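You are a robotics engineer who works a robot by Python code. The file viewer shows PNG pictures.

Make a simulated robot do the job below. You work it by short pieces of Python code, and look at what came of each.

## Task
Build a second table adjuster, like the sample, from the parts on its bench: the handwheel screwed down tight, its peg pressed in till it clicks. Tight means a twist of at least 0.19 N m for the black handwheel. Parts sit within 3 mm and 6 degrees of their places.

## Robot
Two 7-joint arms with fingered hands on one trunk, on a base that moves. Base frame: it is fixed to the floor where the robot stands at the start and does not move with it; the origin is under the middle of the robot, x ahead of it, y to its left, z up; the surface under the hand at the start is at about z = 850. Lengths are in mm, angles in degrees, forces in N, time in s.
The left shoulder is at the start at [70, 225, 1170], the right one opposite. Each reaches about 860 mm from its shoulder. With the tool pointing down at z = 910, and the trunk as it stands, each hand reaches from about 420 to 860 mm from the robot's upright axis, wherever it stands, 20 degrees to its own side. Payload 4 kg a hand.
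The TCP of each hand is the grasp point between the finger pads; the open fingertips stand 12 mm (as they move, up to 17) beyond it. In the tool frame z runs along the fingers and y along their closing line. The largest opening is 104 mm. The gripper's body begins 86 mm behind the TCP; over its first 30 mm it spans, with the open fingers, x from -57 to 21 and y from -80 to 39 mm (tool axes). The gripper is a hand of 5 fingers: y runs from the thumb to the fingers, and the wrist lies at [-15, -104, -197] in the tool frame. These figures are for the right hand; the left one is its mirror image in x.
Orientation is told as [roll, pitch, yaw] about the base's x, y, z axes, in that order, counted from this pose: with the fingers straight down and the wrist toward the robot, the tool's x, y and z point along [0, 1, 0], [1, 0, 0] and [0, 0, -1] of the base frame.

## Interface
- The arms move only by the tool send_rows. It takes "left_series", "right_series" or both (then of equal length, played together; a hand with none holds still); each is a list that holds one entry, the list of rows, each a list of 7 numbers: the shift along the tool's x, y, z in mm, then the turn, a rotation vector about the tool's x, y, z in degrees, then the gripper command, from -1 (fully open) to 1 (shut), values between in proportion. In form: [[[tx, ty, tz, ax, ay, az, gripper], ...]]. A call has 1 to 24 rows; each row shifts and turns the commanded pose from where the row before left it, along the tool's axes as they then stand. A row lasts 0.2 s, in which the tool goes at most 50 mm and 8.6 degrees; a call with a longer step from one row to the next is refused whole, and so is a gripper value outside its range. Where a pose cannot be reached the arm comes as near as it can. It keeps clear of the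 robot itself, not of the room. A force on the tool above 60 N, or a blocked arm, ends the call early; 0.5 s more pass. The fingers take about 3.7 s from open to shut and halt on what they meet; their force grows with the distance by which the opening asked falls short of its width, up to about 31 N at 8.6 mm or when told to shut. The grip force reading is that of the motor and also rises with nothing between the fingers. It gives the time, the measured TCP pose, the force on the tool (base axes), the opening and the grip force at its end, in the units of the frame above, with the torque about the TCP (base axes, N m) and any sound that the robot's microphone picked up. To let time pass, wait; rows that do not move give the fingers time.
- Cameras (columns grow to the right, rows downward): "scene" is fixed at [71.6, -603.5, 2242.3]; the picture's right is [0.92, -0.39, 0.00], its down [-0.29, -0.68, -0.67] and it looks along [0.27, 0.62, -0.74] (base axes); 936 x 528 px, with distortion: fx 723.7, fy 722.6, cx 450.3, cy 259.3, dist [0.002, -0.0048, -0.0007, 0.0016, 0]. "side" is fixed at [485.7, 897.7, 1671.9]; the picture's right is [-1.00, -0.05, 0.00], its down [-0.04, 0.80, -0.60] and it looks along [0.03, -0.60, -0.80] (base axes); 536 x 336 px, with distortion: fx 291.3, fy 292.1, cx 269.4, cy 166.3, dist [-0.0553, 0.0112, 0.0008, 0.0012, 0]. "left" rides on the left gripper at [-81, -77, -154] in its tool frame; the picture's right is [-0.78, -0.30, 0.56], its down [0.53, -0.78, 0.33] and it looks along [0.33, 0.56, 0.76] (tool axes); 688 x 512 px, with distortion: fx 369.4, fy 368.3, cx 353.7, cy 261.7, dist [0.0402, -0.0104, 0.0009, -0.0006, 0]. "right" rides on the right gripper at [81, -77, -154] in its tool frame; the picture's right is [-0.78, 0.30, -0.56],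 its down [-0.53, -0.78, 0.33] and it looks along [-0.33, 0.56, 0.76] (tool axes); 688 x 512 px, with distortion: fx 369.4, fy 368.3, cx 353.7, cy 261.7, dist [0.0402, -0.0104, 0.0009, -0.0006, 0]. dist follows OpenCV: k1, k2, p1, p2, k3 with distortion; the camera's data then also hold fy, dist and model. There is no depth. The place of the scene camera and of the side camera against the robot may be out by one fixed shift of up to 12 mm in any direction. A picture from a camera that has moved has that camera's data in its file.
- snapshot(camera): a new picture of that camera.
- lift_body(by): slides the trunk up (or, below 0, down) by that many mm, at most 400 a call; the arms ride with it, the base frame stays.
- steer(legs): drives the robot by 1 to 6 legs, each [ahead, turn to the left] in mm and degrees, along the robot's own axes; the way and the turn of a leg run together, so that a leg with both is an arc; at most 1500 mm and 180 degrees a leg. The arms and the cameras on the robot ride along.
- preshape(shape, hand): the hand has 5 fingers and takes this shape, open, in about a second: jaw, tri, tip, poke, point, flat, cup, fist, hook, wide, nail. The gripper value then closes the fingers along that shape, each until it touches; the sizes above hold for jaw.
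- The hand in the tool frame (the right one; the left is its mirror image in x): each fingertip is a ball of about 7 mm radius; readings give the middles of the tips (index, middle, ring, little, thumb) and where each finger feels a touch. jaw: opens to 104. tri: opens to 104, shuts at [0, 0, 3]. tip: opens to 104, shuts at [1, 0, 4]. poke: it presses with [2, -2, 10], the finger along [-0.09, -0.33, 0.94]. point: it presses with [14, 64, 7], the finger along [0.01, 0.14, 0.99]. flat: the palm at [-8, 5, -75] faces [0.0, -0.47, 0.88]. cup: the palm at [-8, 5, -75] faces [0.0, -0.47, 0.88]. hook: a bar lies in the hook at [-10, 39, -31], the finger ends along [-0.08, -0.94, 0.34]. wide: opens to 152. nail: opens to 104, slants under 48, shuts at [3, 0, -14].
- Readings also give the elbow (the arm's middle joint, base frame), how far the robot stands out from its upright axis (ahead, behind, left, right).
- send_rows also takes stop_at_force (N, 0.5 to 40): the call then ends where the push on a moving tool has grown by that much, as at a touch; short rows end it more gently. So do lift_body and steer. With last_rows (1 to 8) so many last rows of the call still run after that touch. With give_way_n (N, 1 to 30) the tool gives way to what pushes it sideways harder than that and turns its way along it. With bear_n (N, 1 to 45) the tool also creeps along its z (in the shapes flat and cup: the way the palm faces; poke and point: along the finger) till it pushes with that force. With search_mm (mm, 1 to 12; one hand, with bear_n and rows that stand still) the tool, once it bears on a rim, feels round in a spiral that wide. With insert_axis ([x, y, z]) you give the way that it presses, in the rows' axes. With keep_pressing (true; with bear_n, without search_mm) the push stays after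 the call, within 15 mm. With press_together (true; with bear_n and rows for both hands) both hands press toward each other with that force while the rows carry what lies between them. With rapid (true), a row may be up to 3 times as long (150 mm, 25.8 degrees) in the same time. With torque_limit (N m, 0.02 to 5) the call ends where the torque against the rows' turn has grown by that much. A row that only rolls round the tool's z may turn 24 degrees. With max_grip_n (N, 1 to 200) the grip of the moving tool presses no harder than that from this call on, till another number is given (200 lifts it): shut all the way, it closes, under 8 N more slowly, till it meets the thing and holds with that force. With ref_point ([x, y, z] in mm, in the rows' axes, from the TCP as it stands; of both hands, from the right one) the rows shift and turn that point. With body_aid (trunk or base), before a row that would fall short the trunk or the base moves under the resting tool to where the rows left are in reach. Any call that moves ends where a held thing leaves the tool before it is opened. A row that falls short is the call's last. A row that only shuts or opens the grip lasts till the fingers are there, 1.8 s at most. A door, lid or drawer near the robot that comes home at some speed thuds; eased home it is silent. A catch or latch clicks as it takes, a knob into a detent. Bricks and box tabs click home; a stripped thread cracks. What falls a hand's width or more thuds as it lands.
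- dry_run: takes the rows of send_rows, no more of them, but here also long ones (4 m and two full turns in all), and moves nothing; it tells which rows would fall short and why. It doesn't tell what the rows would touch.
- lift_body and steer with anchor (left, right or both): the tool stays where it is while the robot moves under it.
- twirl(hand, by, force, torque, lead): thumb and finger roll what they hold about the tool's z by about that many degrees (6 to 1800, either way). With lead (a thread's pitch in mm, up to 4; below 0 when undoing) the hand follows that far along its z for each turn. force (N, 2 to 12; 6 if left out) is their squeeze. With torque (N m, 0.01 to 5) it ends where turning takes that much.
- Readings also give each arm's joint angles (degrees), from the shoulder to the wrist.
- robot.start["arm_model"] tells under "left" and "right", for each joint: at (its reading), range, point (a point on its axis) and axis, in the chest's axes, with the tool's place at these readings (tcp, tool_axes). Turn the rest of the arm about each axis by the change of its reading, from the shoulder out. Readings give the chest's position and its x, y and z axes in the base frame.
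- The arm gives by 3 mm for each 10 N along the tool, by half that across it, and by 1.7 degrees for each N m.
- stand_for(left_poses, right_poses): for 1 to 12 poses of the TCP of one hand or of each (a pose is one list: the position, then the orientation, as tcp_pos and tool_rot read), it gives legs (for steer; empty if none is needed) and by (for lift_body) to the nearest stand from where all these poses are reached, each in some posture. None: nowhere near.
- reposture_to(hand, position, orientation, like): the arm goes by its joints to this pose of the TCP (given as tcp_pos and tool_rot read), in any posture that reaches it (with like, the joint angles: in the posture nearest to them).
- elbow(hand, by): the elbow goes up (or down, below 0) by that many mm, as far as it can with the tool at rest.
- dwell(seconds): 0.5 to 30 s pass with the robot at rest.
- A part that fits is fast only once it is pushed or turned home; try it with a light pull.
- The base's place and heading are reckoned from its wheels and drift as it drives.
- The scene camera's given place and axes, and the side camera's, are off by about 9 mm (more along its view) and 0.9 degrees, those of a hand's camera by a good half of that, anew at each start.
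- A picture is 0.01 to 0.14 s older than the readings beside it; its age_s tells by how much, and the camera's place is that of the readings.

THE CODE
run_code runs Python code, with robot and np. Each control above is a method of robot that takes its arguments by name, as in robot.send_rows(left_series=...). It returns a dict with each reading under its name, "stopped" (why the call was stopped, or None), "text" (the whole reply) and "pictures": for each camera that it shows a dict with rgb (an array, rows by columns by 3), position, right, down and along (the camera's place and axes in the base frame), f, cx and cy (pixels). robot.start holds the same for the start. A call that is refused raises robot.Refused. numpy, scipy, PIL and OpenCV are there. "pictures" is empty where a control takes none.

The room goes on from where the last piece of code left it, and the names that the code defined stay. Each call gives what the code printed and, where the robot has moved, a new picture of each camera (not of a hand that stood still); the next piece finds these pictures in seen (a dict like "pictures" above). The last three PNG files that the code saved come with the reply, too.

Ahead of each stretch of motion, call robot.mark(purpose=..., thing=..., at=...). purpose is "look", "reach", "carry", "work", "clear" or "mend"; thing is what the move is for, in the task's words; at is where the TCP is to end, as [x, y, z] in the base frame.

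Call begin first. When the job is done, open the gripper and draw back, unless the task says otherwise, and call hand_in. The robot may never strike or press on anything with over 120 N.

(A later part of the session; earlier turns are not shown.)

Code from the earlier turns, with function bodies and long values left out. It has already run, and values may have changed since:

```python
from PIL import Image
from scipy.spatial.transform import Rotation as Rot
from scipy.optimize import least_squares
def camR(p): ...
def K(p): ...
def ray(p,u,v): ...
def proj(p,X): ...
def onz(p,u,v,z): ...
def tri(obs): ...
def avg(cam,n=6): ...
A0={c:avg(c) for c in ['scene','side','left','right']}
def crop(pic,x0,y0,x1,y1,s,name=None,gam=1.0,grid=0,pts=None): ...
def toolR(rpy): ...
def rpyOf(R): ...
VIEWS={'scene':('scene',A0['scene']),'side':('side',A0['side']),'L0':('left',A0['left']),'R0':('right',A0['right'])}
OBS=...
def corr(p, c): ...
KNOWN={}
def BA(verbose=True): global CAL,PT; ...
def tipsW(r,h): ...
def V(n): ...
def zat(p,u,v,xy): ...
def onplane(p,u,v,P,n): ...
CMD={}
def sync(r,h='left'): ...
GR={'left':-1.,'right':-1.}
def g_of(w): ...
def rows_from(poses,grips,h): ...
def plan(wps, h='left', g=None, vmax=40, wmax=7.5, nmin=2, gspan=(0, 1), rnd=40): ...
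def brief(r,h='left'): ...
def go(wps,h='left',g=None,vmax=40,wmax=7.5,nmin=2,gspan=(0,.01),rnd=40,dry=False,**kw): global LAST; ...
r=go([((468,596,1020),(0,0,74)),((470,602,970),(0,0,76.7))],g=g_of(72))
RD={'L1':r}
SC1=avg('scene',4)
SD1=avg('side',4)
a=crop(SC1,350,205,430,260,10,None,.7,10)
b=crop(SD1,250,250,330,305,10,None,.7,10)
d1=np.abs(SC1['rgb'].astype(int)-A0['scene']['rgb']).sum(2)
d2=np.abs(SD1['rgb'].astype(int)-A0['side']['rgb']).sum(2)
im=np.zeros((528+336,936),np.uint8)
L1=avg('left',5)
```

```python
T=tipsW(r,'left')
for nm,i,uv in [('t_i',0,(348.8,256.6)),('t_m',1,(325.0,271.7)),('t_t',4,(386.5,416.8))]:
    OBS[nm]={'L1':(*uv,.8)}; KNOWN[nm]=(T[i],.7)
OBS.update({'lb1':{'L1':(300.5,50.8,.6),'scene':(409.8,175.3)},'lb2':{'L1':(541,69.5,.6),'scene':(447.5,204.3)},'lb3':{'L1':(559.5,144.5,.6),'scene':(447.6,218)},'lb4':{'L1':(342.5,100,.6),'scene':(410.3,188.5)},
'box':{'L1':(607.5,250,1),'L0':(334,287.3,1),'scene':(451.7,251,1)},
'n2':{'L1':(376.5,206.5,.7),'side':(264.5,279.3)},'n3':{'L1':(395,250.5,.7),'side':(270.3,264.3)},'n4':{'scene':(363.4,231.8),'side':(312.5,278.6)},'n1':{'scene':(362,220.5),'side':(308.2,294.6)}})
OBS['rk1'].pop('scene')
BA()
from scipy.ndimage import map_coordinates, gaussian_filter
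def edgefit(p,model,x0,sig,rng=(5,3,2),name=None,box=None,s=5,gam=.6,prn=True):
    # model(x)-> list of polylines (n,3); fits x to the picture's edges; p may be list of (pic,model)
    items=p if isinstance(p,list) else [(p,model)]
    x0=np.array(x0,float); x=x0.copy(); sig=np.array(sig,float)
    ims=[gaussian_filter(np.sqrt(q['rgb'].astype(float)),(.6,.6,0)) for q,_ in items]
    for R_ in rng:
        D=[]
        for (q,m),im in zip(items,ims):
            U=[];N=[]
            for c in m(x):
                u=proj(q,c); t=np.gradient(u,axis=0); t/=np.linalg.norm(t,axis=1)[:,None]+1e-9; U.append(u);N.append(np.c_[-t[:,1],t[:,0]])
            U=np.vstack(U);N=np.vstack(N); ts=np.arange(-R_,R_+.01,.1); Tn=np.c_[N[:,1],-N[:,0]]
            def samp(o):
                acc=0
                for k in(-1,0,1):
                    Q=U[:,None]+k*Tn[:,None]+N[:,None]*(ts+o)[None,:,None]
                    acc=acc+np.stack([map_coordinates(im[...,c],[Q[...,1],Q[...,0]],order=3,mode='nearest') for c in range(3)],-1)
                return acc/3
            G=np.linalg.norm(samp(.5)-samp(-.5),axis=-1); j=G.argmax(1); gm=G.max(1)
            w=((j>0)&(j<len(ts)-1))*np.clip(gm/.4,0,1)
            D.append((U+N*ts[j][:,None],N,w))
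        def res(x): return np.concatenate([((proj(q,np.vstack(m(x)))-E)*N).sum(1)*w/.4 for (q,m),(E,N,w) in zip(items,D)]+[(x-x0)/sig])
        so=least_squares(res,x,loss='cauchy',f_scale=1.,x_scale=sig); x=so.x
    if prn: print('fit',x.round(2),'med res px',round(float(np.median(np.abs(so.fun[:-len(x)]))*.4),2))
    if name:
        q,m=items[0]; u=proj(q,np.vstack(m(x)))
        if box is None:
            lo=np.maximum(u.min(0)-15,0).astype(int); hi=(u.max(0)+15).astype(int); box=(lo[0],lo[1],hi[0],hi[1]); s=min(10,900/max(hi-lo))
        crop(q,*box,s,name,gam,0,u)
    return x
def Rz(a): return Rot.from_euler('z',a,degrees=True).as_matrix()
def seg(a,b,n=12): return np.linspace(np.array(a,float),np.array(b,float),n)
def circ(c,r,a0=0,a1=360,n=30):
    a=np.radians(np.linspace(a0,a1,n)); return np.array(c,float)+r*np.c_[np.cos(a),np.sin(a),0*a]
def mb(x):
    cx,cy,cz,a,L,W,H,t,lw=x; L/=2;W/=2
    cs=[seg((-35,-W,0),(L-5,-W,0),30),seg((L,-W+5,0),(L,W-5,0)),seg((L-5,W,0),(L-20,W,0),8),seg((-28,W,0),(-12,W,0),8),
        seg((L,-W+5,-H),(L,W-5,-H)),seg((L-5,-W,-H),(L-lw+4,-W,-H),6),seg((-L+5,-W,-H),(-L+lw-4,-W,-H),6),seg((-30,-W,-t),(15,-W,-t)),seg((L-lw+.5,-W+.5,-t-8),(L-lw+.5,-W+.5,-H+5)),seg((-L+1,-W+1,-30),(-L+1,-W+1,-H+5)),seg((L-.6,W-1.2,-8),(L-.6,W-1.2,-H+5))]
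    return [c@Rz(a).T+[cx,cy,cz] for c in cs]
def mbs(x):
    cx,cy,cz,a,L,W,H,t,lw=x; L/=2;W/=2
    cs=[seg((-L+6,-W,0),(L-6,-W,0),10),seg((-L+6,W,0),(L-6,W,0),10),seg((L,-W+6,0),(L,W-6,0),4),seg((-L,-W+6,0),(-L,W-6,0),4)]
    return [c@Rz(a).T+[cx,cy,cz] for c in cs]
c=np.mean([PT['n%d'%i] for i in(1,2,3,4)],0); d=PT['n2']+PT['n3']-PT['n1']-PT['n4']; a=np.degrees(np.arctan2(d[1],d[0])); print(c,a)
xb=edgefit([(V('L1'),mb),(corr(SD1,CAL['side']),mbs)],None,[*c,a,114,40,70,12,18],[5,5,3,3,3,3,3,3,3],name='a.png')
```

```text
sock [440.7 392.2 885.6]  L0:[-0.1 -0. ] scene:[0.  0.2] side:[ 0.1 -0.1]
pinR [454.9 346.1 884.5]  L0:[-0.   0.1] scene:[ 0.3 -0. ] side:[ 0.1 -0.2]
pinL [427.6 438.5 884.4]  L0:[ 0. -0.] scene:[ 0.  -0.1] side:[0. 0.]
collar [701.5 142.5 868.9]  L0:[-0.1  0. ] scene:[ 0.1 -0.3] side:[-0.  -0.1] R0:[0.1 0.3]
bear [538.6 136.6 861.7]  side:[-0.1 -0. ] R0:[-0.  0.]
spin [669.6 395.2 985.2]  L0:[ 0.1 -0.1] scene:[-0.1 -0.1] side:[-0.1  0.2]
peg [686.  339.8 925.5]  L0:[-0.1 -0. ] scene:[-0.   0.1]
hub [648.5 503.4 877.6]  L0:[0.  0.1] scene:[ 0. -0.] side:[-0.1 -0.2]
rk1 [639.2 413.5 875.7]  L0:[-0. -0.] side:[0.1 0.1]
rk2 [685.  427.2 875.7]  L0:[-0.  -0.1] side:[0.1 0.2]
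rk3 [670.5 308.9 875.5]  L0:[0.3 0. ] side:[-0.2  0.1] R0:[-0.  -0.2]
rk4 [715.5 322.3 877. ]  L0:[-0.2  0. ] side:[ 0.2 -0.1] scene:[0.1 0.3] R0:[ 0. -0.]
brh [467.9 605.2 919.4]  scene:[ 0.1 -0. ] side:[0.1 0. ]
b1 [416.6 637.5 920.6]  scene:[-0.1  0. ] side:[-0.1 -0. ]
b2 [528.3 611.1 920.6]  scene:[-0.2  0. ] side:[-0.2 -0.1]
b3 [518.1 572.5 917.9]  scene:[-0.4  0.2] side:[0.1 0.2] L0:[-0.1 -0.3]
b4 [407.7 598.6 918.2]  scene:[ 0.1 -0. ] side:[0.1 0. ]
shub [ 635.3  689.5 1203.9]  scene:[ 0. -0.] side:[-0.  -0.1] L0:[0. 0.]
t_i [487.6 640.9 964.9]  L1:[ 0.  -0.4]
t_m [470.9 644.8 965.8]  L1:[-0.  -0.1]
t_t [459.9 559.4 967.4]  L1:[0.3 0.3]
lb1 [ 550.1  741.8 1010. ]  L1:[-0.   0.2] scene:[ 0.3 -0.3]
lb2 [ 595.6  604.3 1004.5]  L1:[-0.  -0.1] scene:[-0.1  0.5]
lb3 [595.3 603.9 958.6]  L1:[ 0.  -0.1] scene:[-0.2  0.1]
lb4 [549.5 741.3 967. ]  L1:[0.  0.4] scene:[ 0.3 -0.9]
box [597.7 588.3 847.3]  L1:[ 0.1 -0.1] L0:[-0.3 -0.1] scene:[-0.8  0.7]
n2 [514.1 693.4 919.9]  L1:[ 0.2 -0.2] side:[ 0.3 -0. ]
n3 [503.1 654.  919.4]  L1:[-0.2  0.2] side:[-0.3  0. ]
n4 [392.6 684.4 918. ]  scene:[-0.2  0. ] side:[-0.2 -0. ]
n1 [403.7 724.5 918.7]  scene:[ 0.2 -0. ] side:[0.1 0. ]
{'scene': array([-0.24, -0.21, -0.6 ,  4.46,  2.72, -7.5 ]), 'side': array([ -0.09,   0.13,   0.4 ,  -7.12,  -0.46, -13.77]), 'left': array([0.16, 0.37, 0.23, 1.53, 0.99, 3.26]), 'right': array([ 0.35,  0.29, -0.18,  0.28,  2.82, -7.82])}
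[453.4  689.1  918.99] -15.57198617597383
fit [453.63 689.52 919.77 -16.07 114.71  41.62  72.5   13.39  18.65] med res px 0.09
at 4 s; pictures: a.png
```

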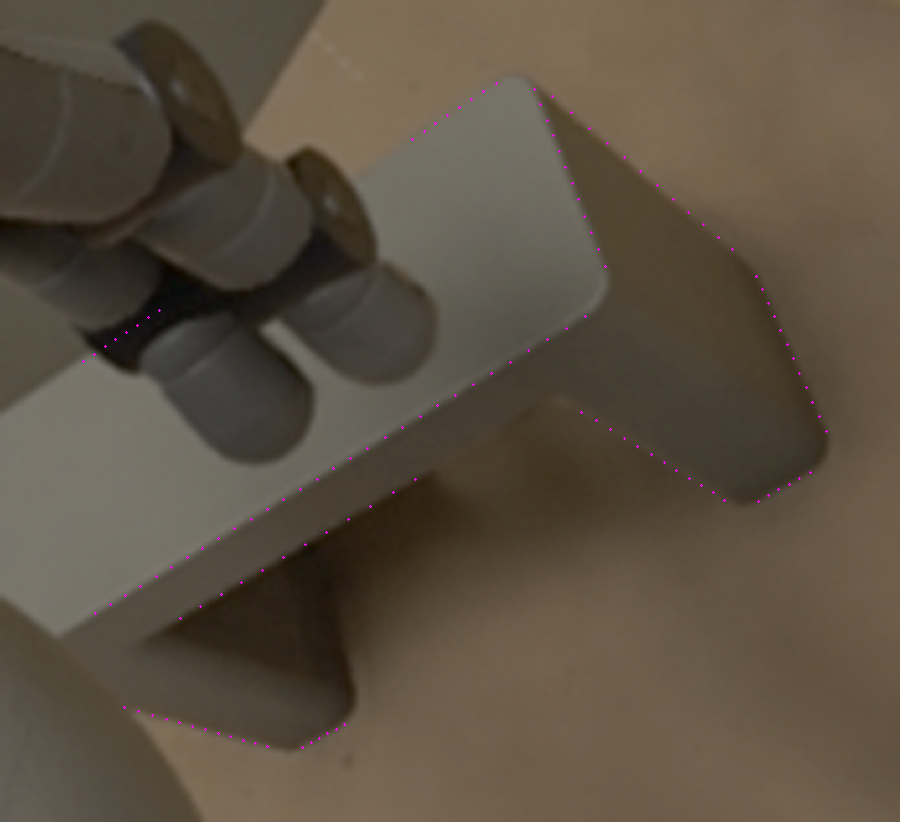

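```python
robot.mark(purpose='reach',thing='bridge',at=[453.6,689.5,916])
r=go([((453.6,689.5,962),(0,0,73.9)),((453.6,689.5,921),(0,0,73.9))],vmax=30,rnd=25)
L2=avg('left',4); VIEWS['L2']=('left',L2); RD['L2']=r
crop(L2,260,200,520,420,4,'a.png',.5,10,proj(V('L2'),np.vstack(mb(xb))))
```

```text
{'stopped': None, 'clock': 6.2, 'tcp_pos': [453.8, 689.3, 920.9], 'tool_rot': [0.2, 0.1, 74.2], 'force': [-0.8, 0.4, -0.1], 'ft_torque': [0.01, 0.0, 0.0], 'opening': 71.0, 'gripper_force': 0.1, 'shape': 'tri', 'fingertips': [[-8.6, 43.0, 4.4], [8.9, 42.7, 3.8], [25.1, -7.0, -55.1], [35.7, -8.8, -61.9], [0.1, -43.9, 2.9]], 'joint angles': [-33.0, 98.6, 15.4, 83.5, 60.9, -64.9, 84.3]}
at 6 s; pictures: scene, left, side, a.png
```

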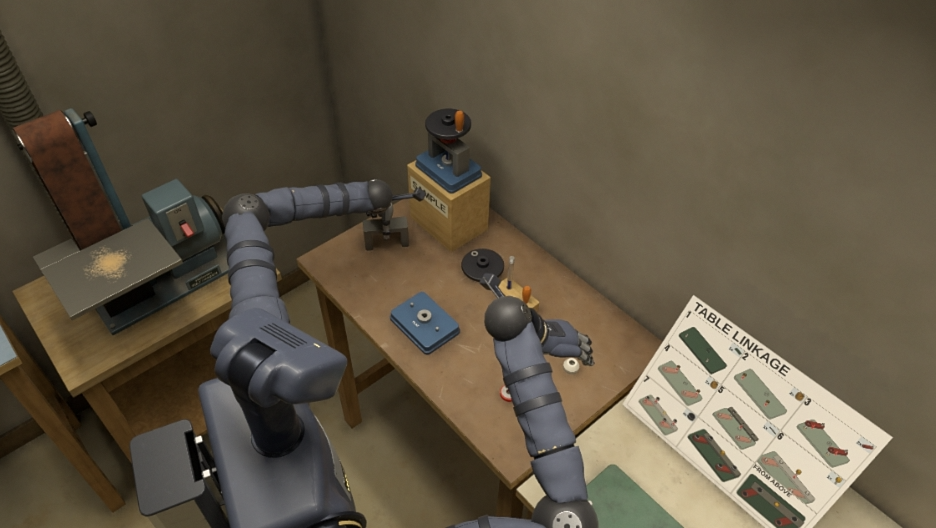

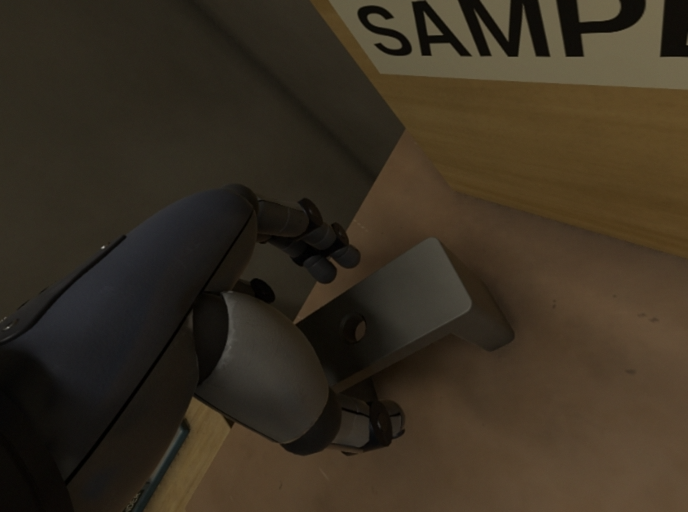

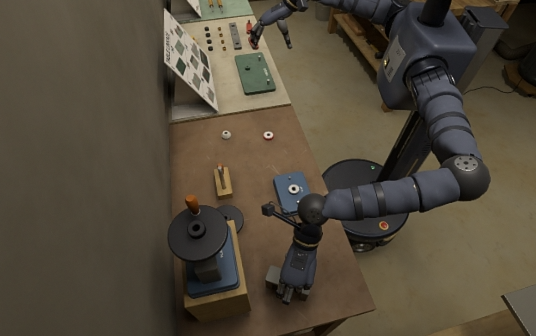

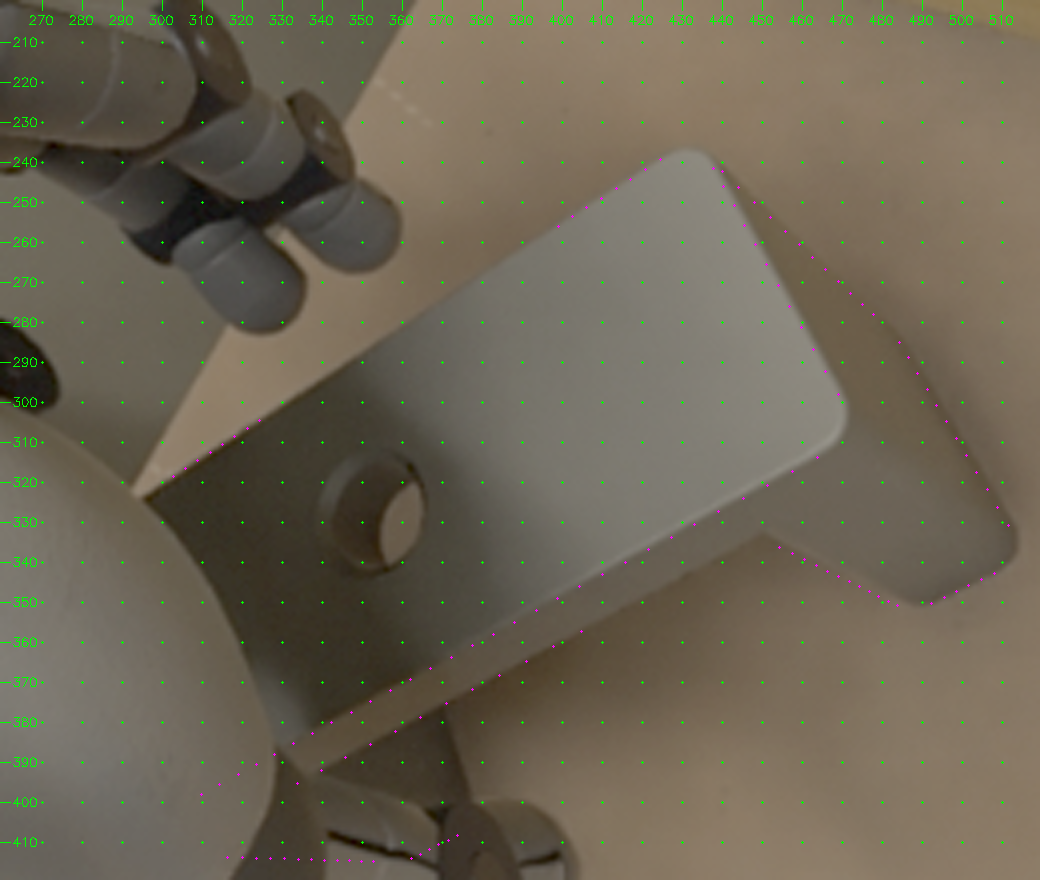

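```python
def bridge_local(L,W,H,t,lw,rh=7.9):
    L/=2;W/=2
    return [seg((-5,-W,0),(L-5,-W,0),30),seg((L,-W+5,0),(L,W-5,0)),seg((L-5,W,0),(15,W,0),20),
        seg((L,-W+5,-H),(L,W-5,-H)),seg((L-5,-W,-H),(L-lw+4,-W,-H),8),seg((10,-W,-t),(35,-W,-t)),seg((L-lw+.5,-W+.5,-t-8),(L-lw+.5,-W+.5,-H+5)),seg((L-.3,W-1.8,-8),(L-.3,W-1.8,-H+5)),circ((0,0,0),rh)]
def mb2(x): return [c@Rz(x[3]).T+x[:3] for c in bridge_local(*x[4:])]
xb2=edgefit([(V('L2'),mb2),(V('L1'),lambda x:mb(x[:9]))],None,[*xb,7.9],[5,5,3,3,3,3,3,3,3,1],name='a.png')
r=go([((xb2[0],xb2[1],xb2[2]-3.5),(0,0,xb2[3]+90))],g=g_of(46))
def still(g,n=1,h='left',**kw):
    global LAST
    r=robot.send_rows(**{h+'_series':[[[0,0,0,0,0,0,float(g)]]*n]},**kw); GR[h]=g; LAST=r
    if r['stopped'] or 'bear_n' in kw: sync(r,h)
    brief(r,h); return r
r=still(1); print(r['text'])
L3=avg('left',4); VIEWS['L3']=('left',L3); RD['L3']=r
crop(L3,260,200,520,420,4,'b.png',.5,10,proj(V('L3'),np.vstack(mb2(xb2))))
```

```text
fit [454.07 689.3  919.83 -15.78 114.56  41.45  72.94  13.29  18.39   6.82] med res px 0.22
{'stopped': None, 'clock': 7.1, 'tcp_pos': [453.7, 689.4, 917.3], 'tool_rot': [0.1, 0.0, 74.2], 'force': [0.2, -0.3, -0.6], 'ft_torque': [0.0, -0.01, 0.0], 'opening': 43.9, 'gripper_force': 0.1, 'shape': 'tri', 'fingertips': [[-9.3, 28.1, 3.0], [9.2, 27.0, 3.2], [24.4, -7.5, -56.0], [35.7, -8.8, -61.9], [-0.1, -26.9, 2.1]], 'touch': [[-9.1, 20.8, 3.4], [9.4, 22.1, 3.0], None, None, [0.2, -20.8, 2.0]], 'joint angles': [-33.8, 98.9, 15.4, 83.5, 60.9, -64.1, 84.9]}
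{'stopped': None, 'clock': 8.0, 'tcp_pos': [453.8, 689.2, 917.5], 'tool_rot': [0.1, 0.0, 74.2], 'force': [0.0, -1.0, 1.0], 'mean force': [0.02, -0.63, 0.41], 'ft_torque': [-0.03, -0.01, 0.0], 'opening': 34.0, 'gripper_force': 30.4, 'shape': 'tri', 'fingertips': [[-8.6, 25.6, 4.3], [8.8, 25.3, 2.7], [24.9, -7.6, -61.1], [36.3, -7.5, -67.4], [-0.2, -25.2, 3.3]], 'touch': [[-7.9, 22.6, 4.4], [9.0, 21.2, 2.6], None, None, [-0.1, -20.0, 3.2]], 'joint angles': [-33.9, 98.9, 15.4, 83.4, 61.0, -64.1, 84.9]}
clock: 8.0
left_tcp_pos: [453.8, 689.2, 917.5]
left_tool_rot: [0.1, 0.0, 74.2]
left_force: [0.0, -1.0, 1.0]
left_mean force: [0.02, -0.63, 0.41]
left_ft_torque: [-0.03, -0.01, 0.0]
left_opening: 34.0
left_gripper_force: 30.4
left_shape: tri
left_fingertips: [[-8.6, 25.6, 4.3], [8.8, 25.3, 2.7], [24.9, -7.6, -61.1], [36.3, -7.5, -67.4], [-0.2, -25.2, 3.3]]
left_touch: [[-7.9, 22.6, 4.4], [9.0, 21.2, 2.6], -, -, [-0.1, -20.0, 3.2]]
left_joint angles: [-33.9, 98.9, 15.4, 83.4, 61.0, -64.1, 84.9]
left_elbow: [119.0, 549.9, 1208.6]
right_tcp_pos: [535.6, 5.9, 1157.3]
right_tool_rot: [0.0, 0.1, 0.0]
right_force: [0.9, 0.2, 0.8]
right_mean force: [-0.6, -0.01, -0.06]
right_ft_torque: [-0.01, -0.01, -0.01]
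right_opening: 103.6
right_gripper_force: 0.1
right_shape: jaw
right_fingertips: [[6.2, 57.4, 3.2], [-11.1, 59.1, 3.8], [-27.7, 59.3, -0.1], [-42.6, 56.4, -19.5], [-0.1, -59.7, 2.3]]
right_joint angles: [99.1, 14.4, -67.6, 95.5, -116.4, 105.8, -108.0]
right_elbow: [389.3, -289.7, 1229.5]
left joints allow a turn about the tool's z of: [120.0, -60.0]
trunk travel left (down, up): [-665.0, 275.0]
robot x, y, heading: [-6.4, 0.4, -0.1]
stands out: [612.0, 270.0, 754.0, 358.0]
chest position: [-0.3, 0.5, 1170.4]
chest axes: [[1.0, 0.0, 0.0], [0.0, 1.0, 0.0], [0.0, 0.0, 1.0]]
at 8 s; pictures: scene, left, side, a.png, b.png
```

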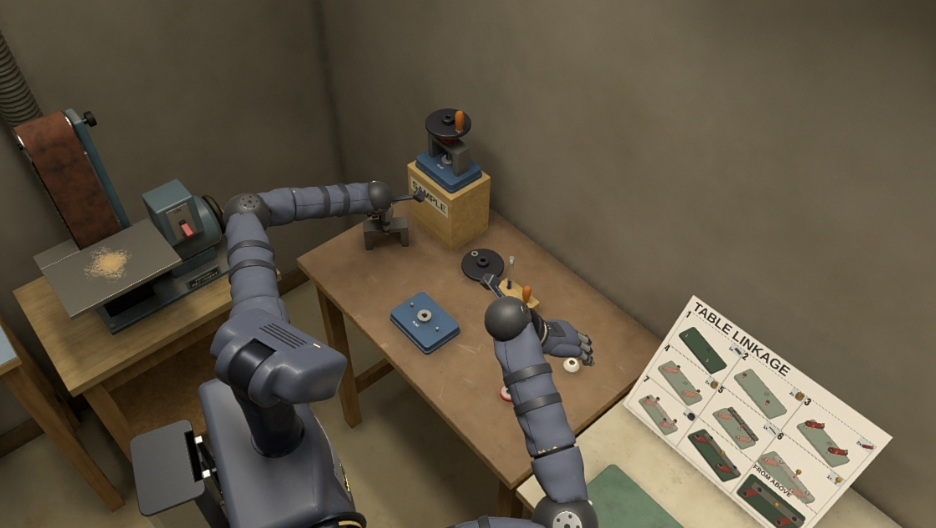

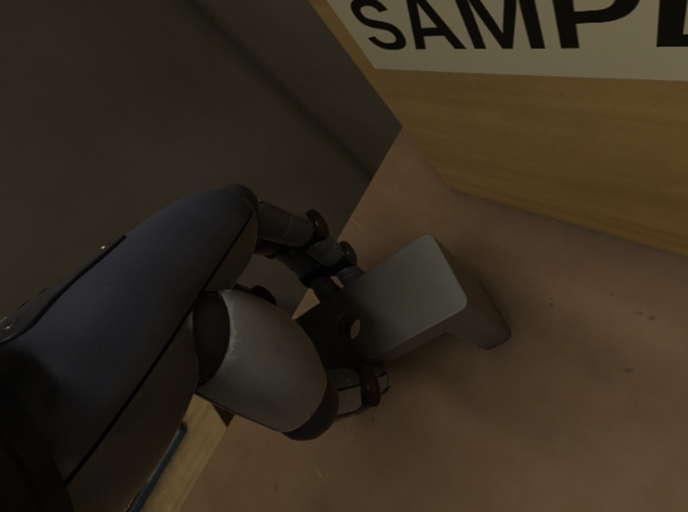

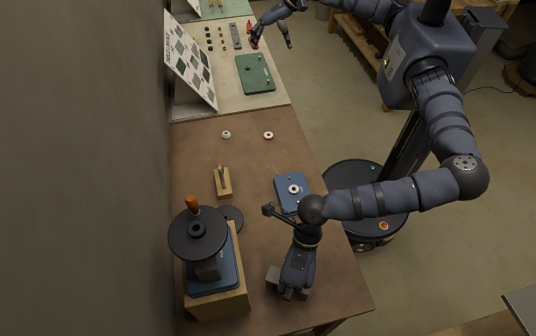

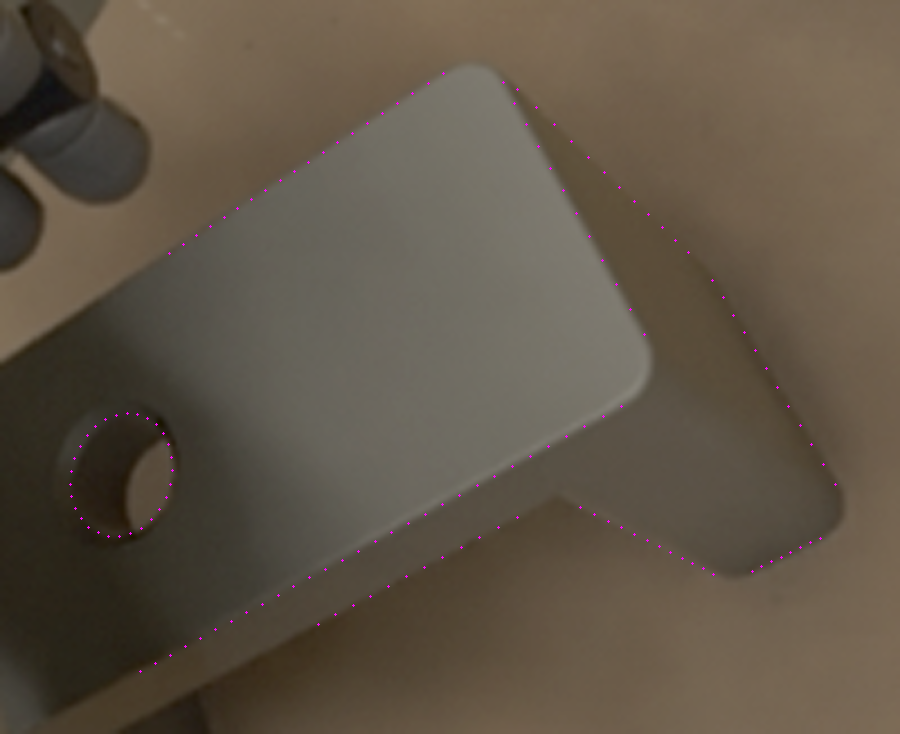

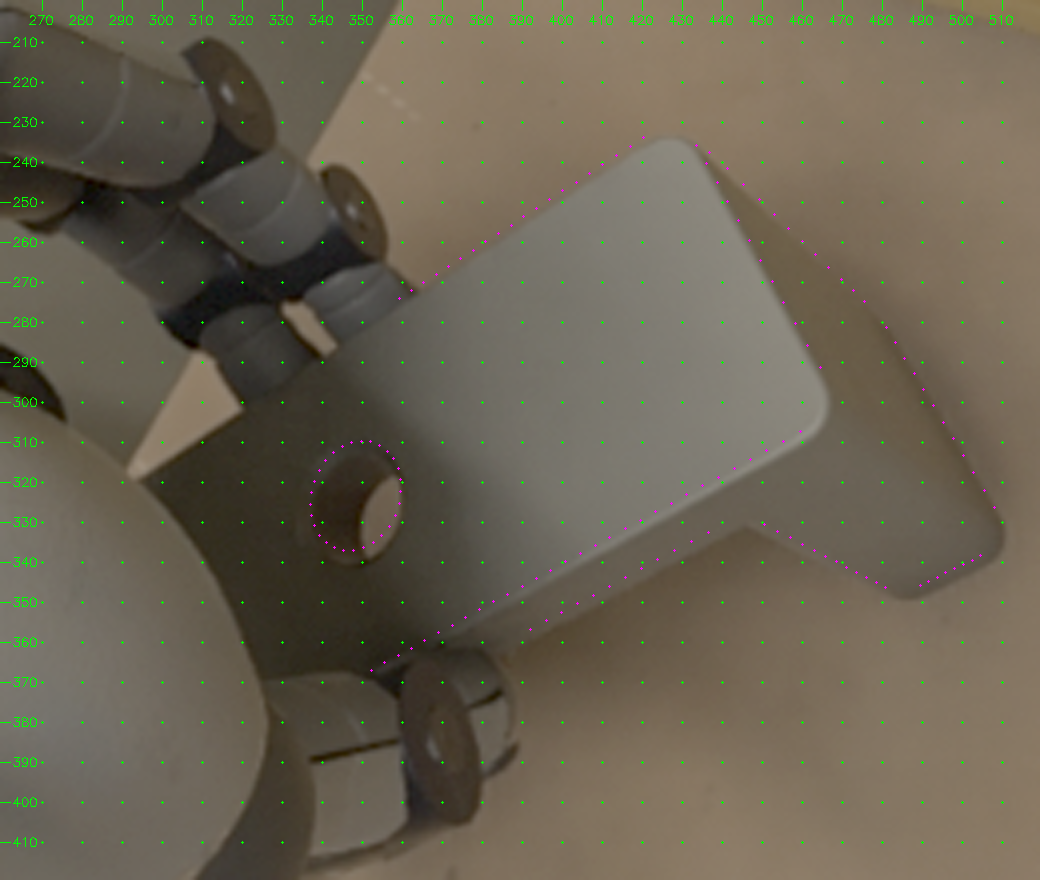

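```python
robot.mark(purpose='carry',thing='bridge',at=[440.7,392.2,947])
r=go([((454,689,985),(0,0,74.2)),((440.7,392.2,995),(0,0,16.4))],vmax=35,wmax=7,rnd=55)
L4=avg('left',4); VIEWS['L4']=('left',L4); RD['L4']=r
crop(L4,300,200,560,420,4,'a.png',.6,10,proj(V('L4'),[PT[k] for k in('sock','pinL','pinR')]))
crop(L4,300,0,600,200,3.5,'b.png',.6,10,proj(V('L4'),[PT[k] for k in PT]))
```

```text
{'stopped': None, 'clock': 11.7, 'tcp_pos': [439.7, 392.3, 995.9], 'tool_rot': [-0.1, 0.2, 16.5], 'force': [0.1, 0.3, -11.6], 'ft_torque': [0.04, -0.01, 0.0], 'opening': 32.6, 'gripper_force': 30.6, 'shape': 'tri', 'fingertips': [[-8.6, 25.6, 4.3], [8.8, 26.1, 3.5], [26.0, -4.6, -65.7], [36.8, -4.9, -70.0], [-0.2, -25.2, 3.3]], 'touch': [[-8.6, 22.3, 3.5], [8.7, 21.8, 4.6], None, None, [-0.6, -19.9, 3.5]], 'joint angles': [-13.7, 86.6, 20.8, 130.2, 61.4, -76.7, 57.5]}
at 12 s; pictures: scene, left, side, a.png, b.png
```

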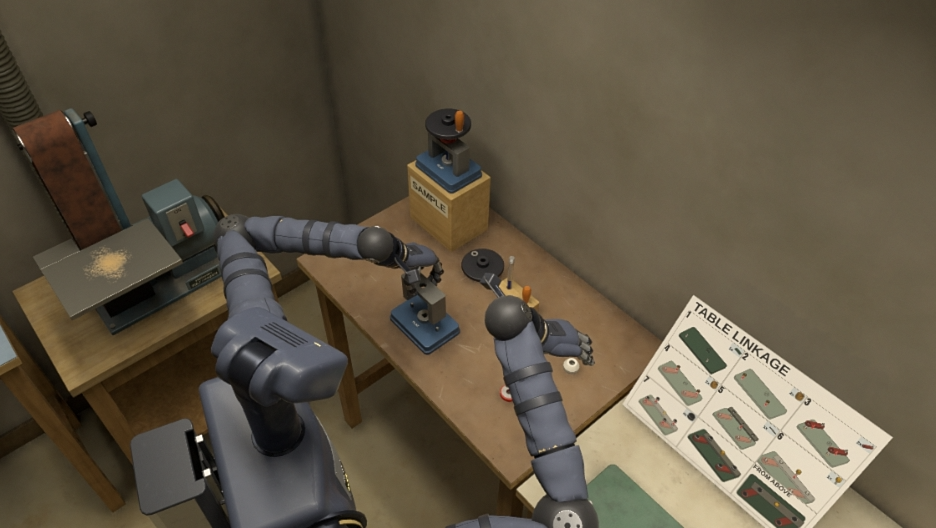

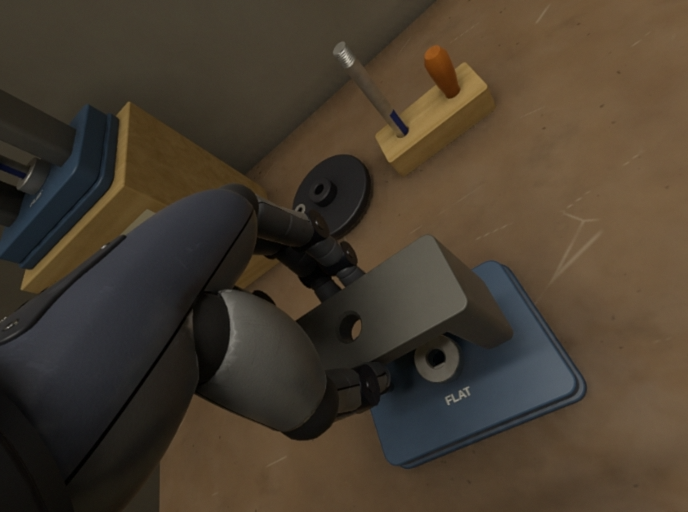

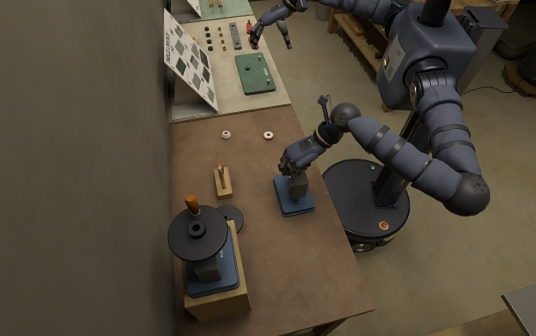

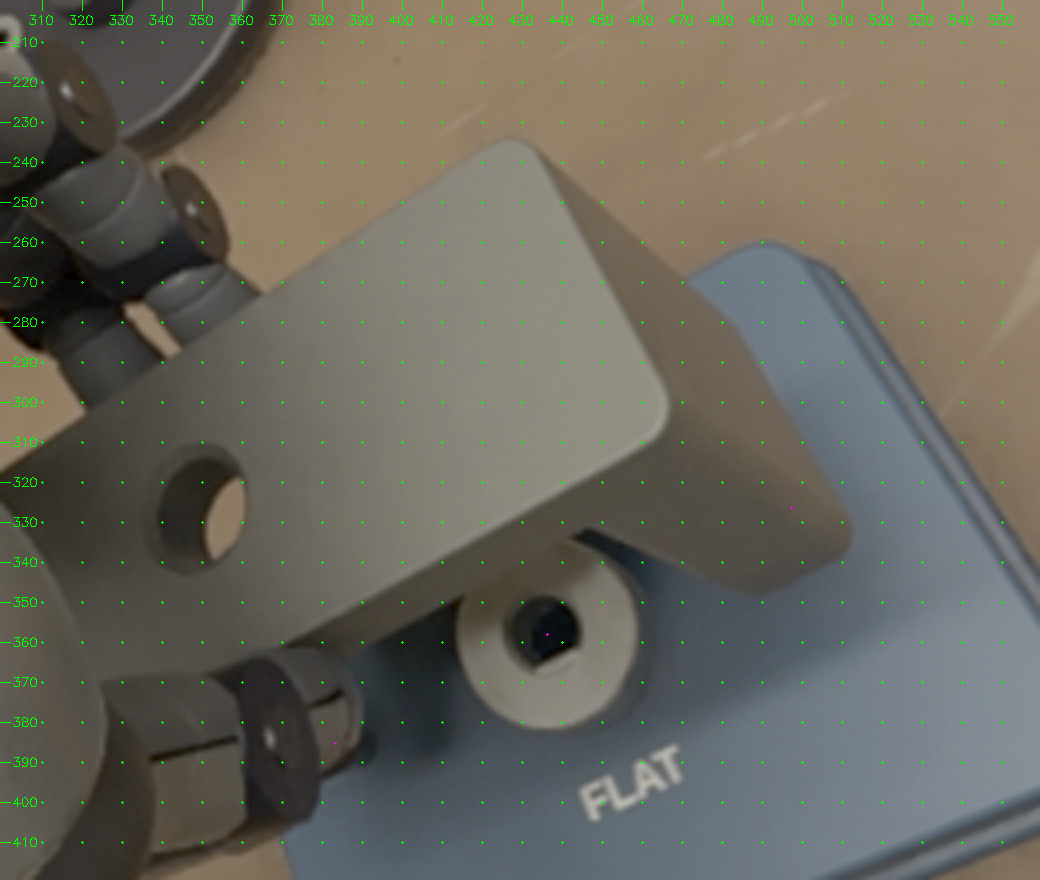

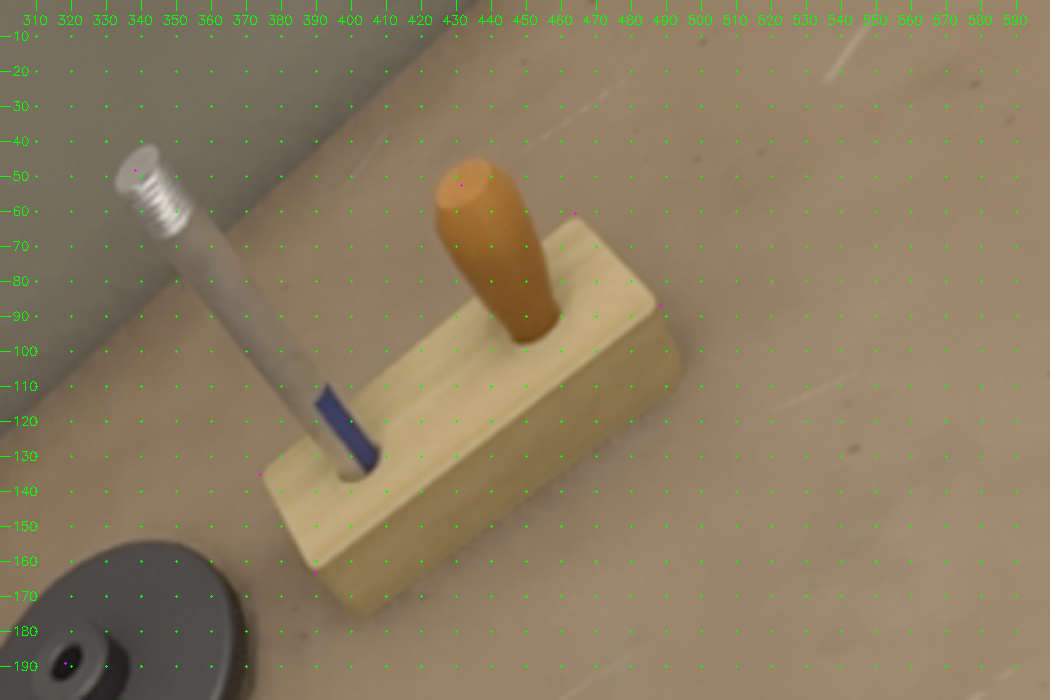

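```python
def circfit(p,c,r,a0=0,a1=360,rng=(3,2),name=None):
    x=edgefit(p,lambda x:[circ((x[0],x[1],c[2]),x[2],a0,a1,48)],[c[0],c[1],r],[4,4,2],rng=rng,name=name)
    return tuple(proj(p,[x[0],x[1],c[2]])[0])
OBS['sock']['L4']=circfit(V('L4'),PT['sock'],19,60,330); OBS['sock']['L0']=circfit(V('L0'),PT['sock'],19)
OBS['spin']['L4']=(339.0,48.2);OBS['peg']['L4']=(432.0,52.3);OBS['hub']['L4']=(318.7,189.0)
OBS['rk1']['L4']=(389.3,163.3,.6);OBS['rk2']['L4']=(374,135,.6);OBS['rk3']['L4']=(488.3,86.3,.6);OBS['rk4']['L4']=(464.5,60.5,.6)
OBS['n2']['L2']=(433.7,233.7,.7);OBS['n3']['L2']=(474,308,.7)
BA(False); print({k:PT[k].round(1) for k in ['sock','pinL','pinR','spin','peg','hub','collar','bear','n2','n3','box']})
def base_local(A,B,dz,full):
    cs=[circ((0,0,0),19.,60-16,330-16),seg((-A,-B+12,-dz),(-A,B-12,-dz),30),seg((-A+12,-B,-dz),(A-12,-B,-dz),24),seg((-A+12,B,-dz),(A-12 if full else -10,B,-dz),16)]
    if full: cs+=[seg((A,-B+12,-dz),(A,B-12,-dz),30)]
    return cs
mbase=lambda full:(lambda x:[c@Rz(x[3]).T+x[:3] for c in base_local(*x[4:],full)])
xB=edgefit([(V('L4'),mbase(0)),(V('L0'),mbase(1)),(V('scene'),mbase(1))],None,[*PT['sock'],16.4,55,77,10],[2,2,2,2,4,4,3],rng=(3,2,1.5),name='a.png')
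xb2=edgefit([(V('L2'),mb2),(V('L1'),lambda x:mb(x[:9]))],None,xb2,[5,5,3,3,3,3,3,3,3,1])
def mb6(x): return [c@(Rot.from_rotvec(np.radians([x[4],x[5],0])).as_matrix()@Rz(x[3])).T+x[:3] for c in bridge_local(*xb2[4:])]
x6r=edgefit(V('L2'),mb6,[*xb2[:4],0,0],[3,3,1,3,3,3])
x6=edgefit(V('L4'),mb6,[439,392,998,-73.5,0,0],[3,3,1,3,3,3],name='b.png')
SC4=avg('scene',4)
crop(SC4,385,255,465,360,9,'c.png',.7,0,proj(corr(SC4,CAL['scene']),np.vstack(mb6(x6))))
```

```text
fit [441.93 390.67  19.04] med res px 0.22
fit [441.03 392.33  16.77] med res px 0.08
{'scene': array([ -0.29,  -0.22,  -0.45,   4.93,   4.91, -10.38]), 'side': array([ -0.09,   0.3 ,   0.37,  -5.14,   0.15, -14.05]), 'left': array([0.13, 0.33, 0.33, 1.35, 1.09, 3.26]), 'right': array([ 0.33,  0.22, -0.16,  0.91,  2.5 , -7.56])}
{'sock': array([442.5, 391.9, 882.5]), 'pinL': array([428.3, 438.5, 882.7]), 'pinR': array([455.8, 345.7, 882.8]), 'spin': array([670.7, 395.3, 984.5]), 'peg': array([687.5, 339.6, 924.6]), 'hub': array([649.5, 503.7, 876.4]), 'collar': array([703.1, 141.7, 868.2]), 'bear': array([539.9, 135.9, 860.1]), 'n2': array([514.4, 693.8, 919.5]), 'n3': array([502.9, 654.4, 918.8]), 'box': array([598.3, 588.8, 846. ])}
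fit [441.65 390.41 885.85  16.41  51.45  72.37  12.28] med res px 0.21
fit [454.11 689.29 919.8  -15.68 114.45  41.47  73.    13.28  18.38   6.8 ] med res px 0.22
fit [454.15 689.37 919.55 -15.76  -0.35  -0.34] med res px 0.12
fit [441.39 391.63 996.48 -73.89  -1.49  -0.37] med res px 0.11
at 12 s; pictures: a.png, b.png, c.png
```

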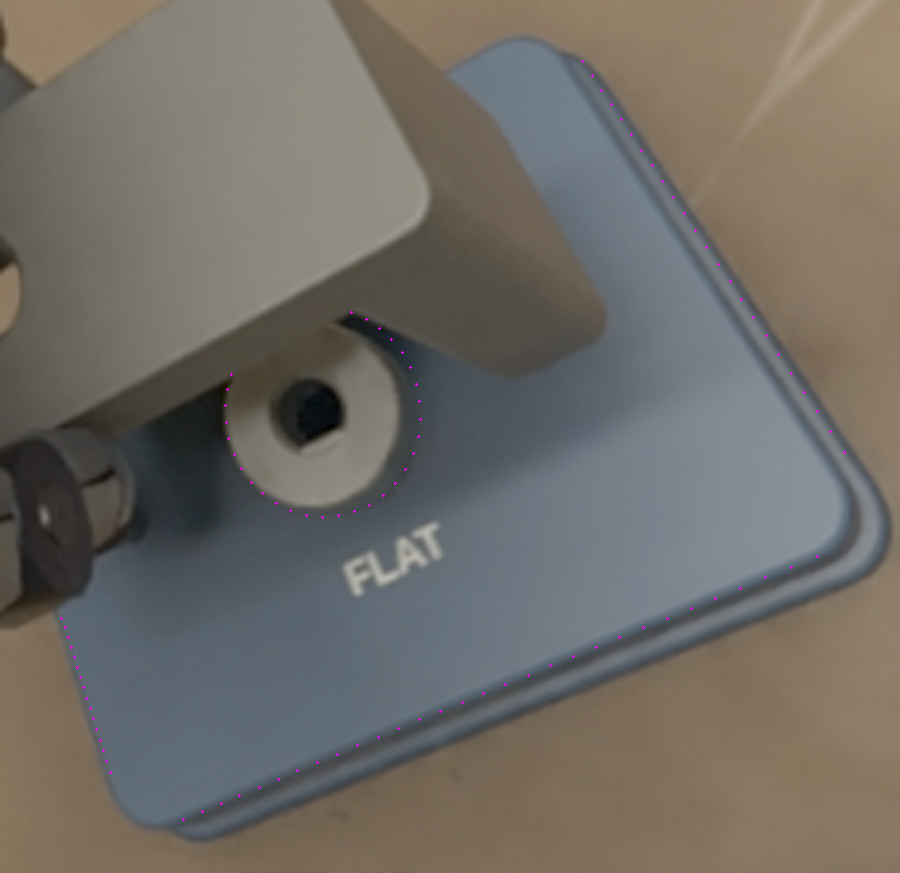

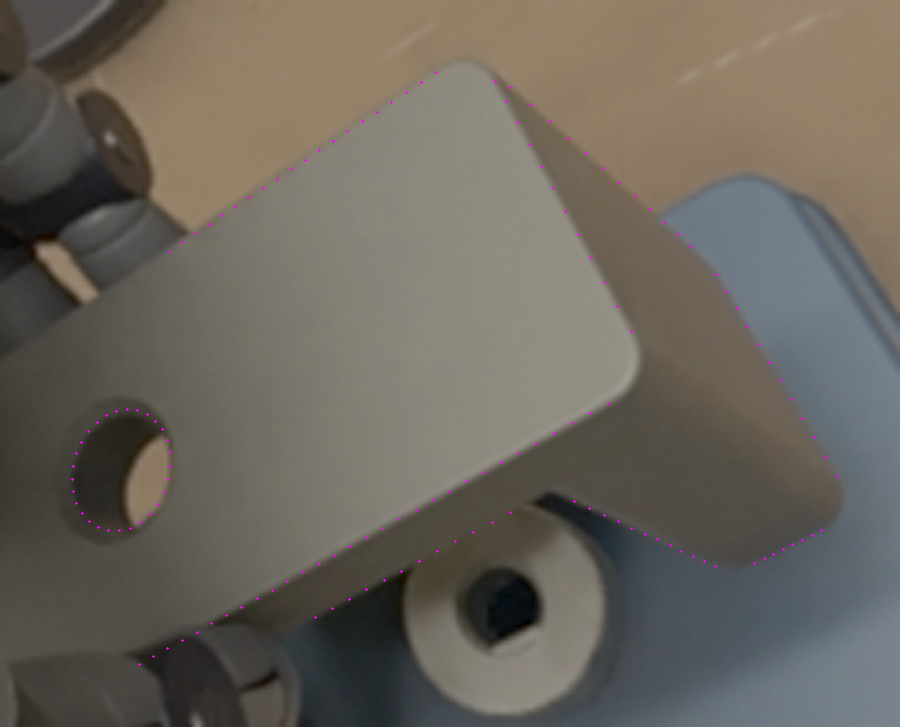

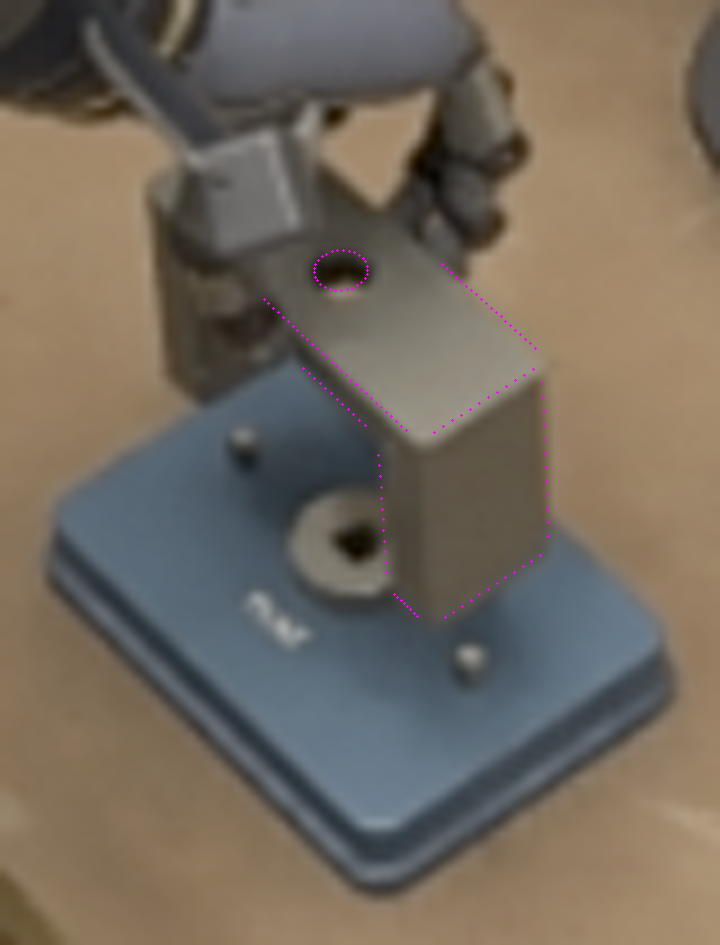

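```python
c0=onz(V('L4'),436.3,358,885)
OBS['sock']['L4']=circfit(V('L4'),c0,16.8,60,330,rng=(2,1.5)); print(OBS['sock'])
BA(False); print({k:PT[k].round(1) for k in ['sock','pinL','pinR','spin','peg','hub','collar','bear','n2','n3','box']})
def base_local(A,B,dz,full):
    cs=[circ((0,0,0),16.8,60-16,330-16),seg((-A,-B+12,-dz),(-A,B-12,-dz),30),seg((-A+12,-B,-dz),(A-12,-B,-dz),24),seg((-A+12,B,-dz),(A-12 if full else -10,B,-dz),16)]
    if full: cs+=[seg((A,-B+12,-dz),(A,B-12,-dz),30)]
    return cs
xB=edgefit([(V('L4'),mbase(0)),(V('L0'),mbase(1)),(V('scene'),mbase(1))],None,[*PT['sock'],16.4,51.5,71,10],[2,2,2,2,4,4,3],rng=(2.5,2,1.5),name='a.png')
xb2=edgefit([(V('L2'),mb2),(V('L1'),lambda x:mb(x[:9]))],None,xb2,[5,5,3,3,3,3,3,3,3,1])
x6r=edgefit(V('L2'),mb6,[*xb2[:4],0,0],[3,3,1,3,3,3])
x6=edgefit(V('L4'),mb6,x6,[3,3,1,3,3,3])
x6b=edgefit([(V('L4'),mb6),(corr(SC4,CAL['scene']),mb6)],None,x6,[3,3,1,3,3,3],rng=(2,1.5))
def foot(x): return x[:3]+Rot.from_rotvec(np.radians([x[4],x[5],0])).apply([0,0,-xb2[6]])
print(foot(x6r),foot(x6),foot(x6b),CMD['left'][0])
```

```text
fit [441.97 392.92  17.12] med res px 0.11
{'L0': (np.float64(493.5589860819598), np.float64(304.5637765140044)), 'scene': (423.9, 314.9), 'side': (293.3, 188.4), 'L4': (np.float64(435.2214178565746), np.float64(356.76556840850367))}
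{'scene': array([-0.19, -0.21, -0.54,  5.13,  1.35, -9.39]), 'side': array([ -0.16,   0.17,   0.46,  -7.02,   0.7 , -14.28]), 'left': array([0.12, 0.38, 0.33, 1.54, 1.12, 3.07]), 'right': array([ 0.32,  0.25, -0.16,  0.55,  2.38, -7.49])}
{'sock': array([441.6, 392.4, 886. ]), 'pinL': array([427.9, 438.3, 884.2]), 'pinR': array([455.3, 345.8, 884.3]), 'spin': array([670.4, 395.3, 984.9]), 'peg': array([687. , 339.6, 925.2]), 'hub': array([649.1, 503.6, 877.1]), 'collar': array([702.4, 142.2, 869. ]), 'bear': array([539.5, 136.3, 861.8]), 'n2': array([514.4, 693.5, 919.9]), 'n3': array([503. , 654.1, 919.3]), 'box': array([598.1, 588.6, 846.9])}
fit [441.38 392.23 886.39  16.43  51.58  70.9   13.35] med res px 0.18
fit [454.2  689.06 920.13 -15.71 114.37  41.43  72.72  13.24  18.33   6.82] med res px 0.22
fit [454.24 689.15 919.84 -15.76  -0.35  -0.32] med res px 0.11
fit [441.26 391.44 996.73 -73.88  -1.47  -0.36] med res px 0.11
fit [441.31 391.47 996.62 -73.9   -1.46  -0.38] med res px 0.2
[454.64 688.7  847.12] [441.72 389.58 924.03] [441.79 389.62 923.92] [440.7 392.2 995. ]
at 12 s; pictures: a.png
```

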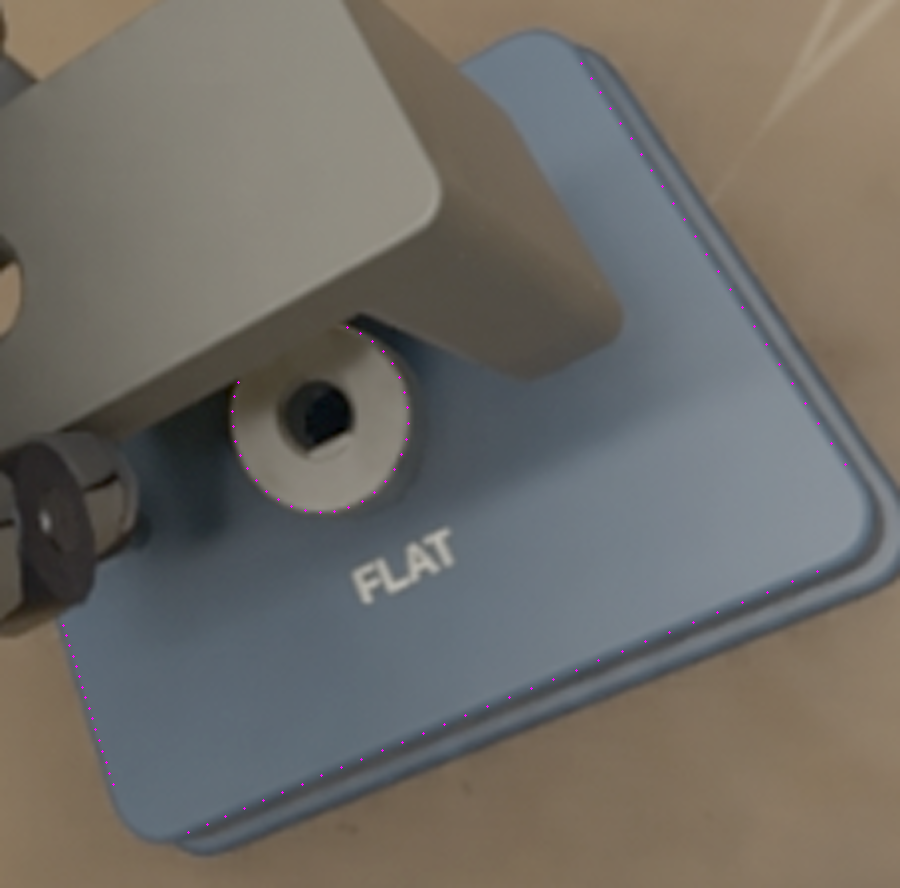

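```python
r=go([((440.6,393.1,959),(1.1,0,16.7))],vmax=15)
L5=avg('left',4); VIEWS['L5']=('left',L5); RD['L5']=r
x6=edgefit(V('L5'),mb6,[441.3,392.3,960.7,-73.6,-.35,-.35],[3,3,1,3,3,3],name='b.png'); print(foot(x6))
xB5=edgefit(V('L5'),mbase(0),xB,[2,2,.05,2,.05,.05,.05],rng=(2.5,2,1.5),name='a.png')
```

```text
{'stopped': None, 'clock': 13.2, 'tcp_pos': [442.0, 392.4, 960.4], 'tool_rot': [0.9, 0.3, 16.6], 'force': [-0.4, -0.5, -11.3], 'ft_torque': [0.01, 0.02, 0.03], 'opening': 32.7, 'gripper_force': 31.2, 'shape': 'tri', 'fingertips': [[-8.6, 25.6, 4.3], [10.4, 26.4, 3.5], [26.0, -4.6, -65.7], [36.8, -4.9, -70.0], [-0.2, -25.2, 3.3]], 'touch': [[-7.4, 21.9, 3.8], [10.7, 22.2, 3.4], None, None, [-0.2, -20.5, 3.0]], 'joint angles': [-16.4, 86.8, 15.8, 130.5, 55.2, -72.3, 60.5]}
fit [440.32 392.18 961.55 -72.78  -0.57   0.45] med res px 0.13
[439.75 391.45 888.83]
fit [440.89 393.26 886.4   16.37  51.6   70.92  13.35] med res px 0.1
at 13 s; pictures: scene, left, side, b.png, a.png
```

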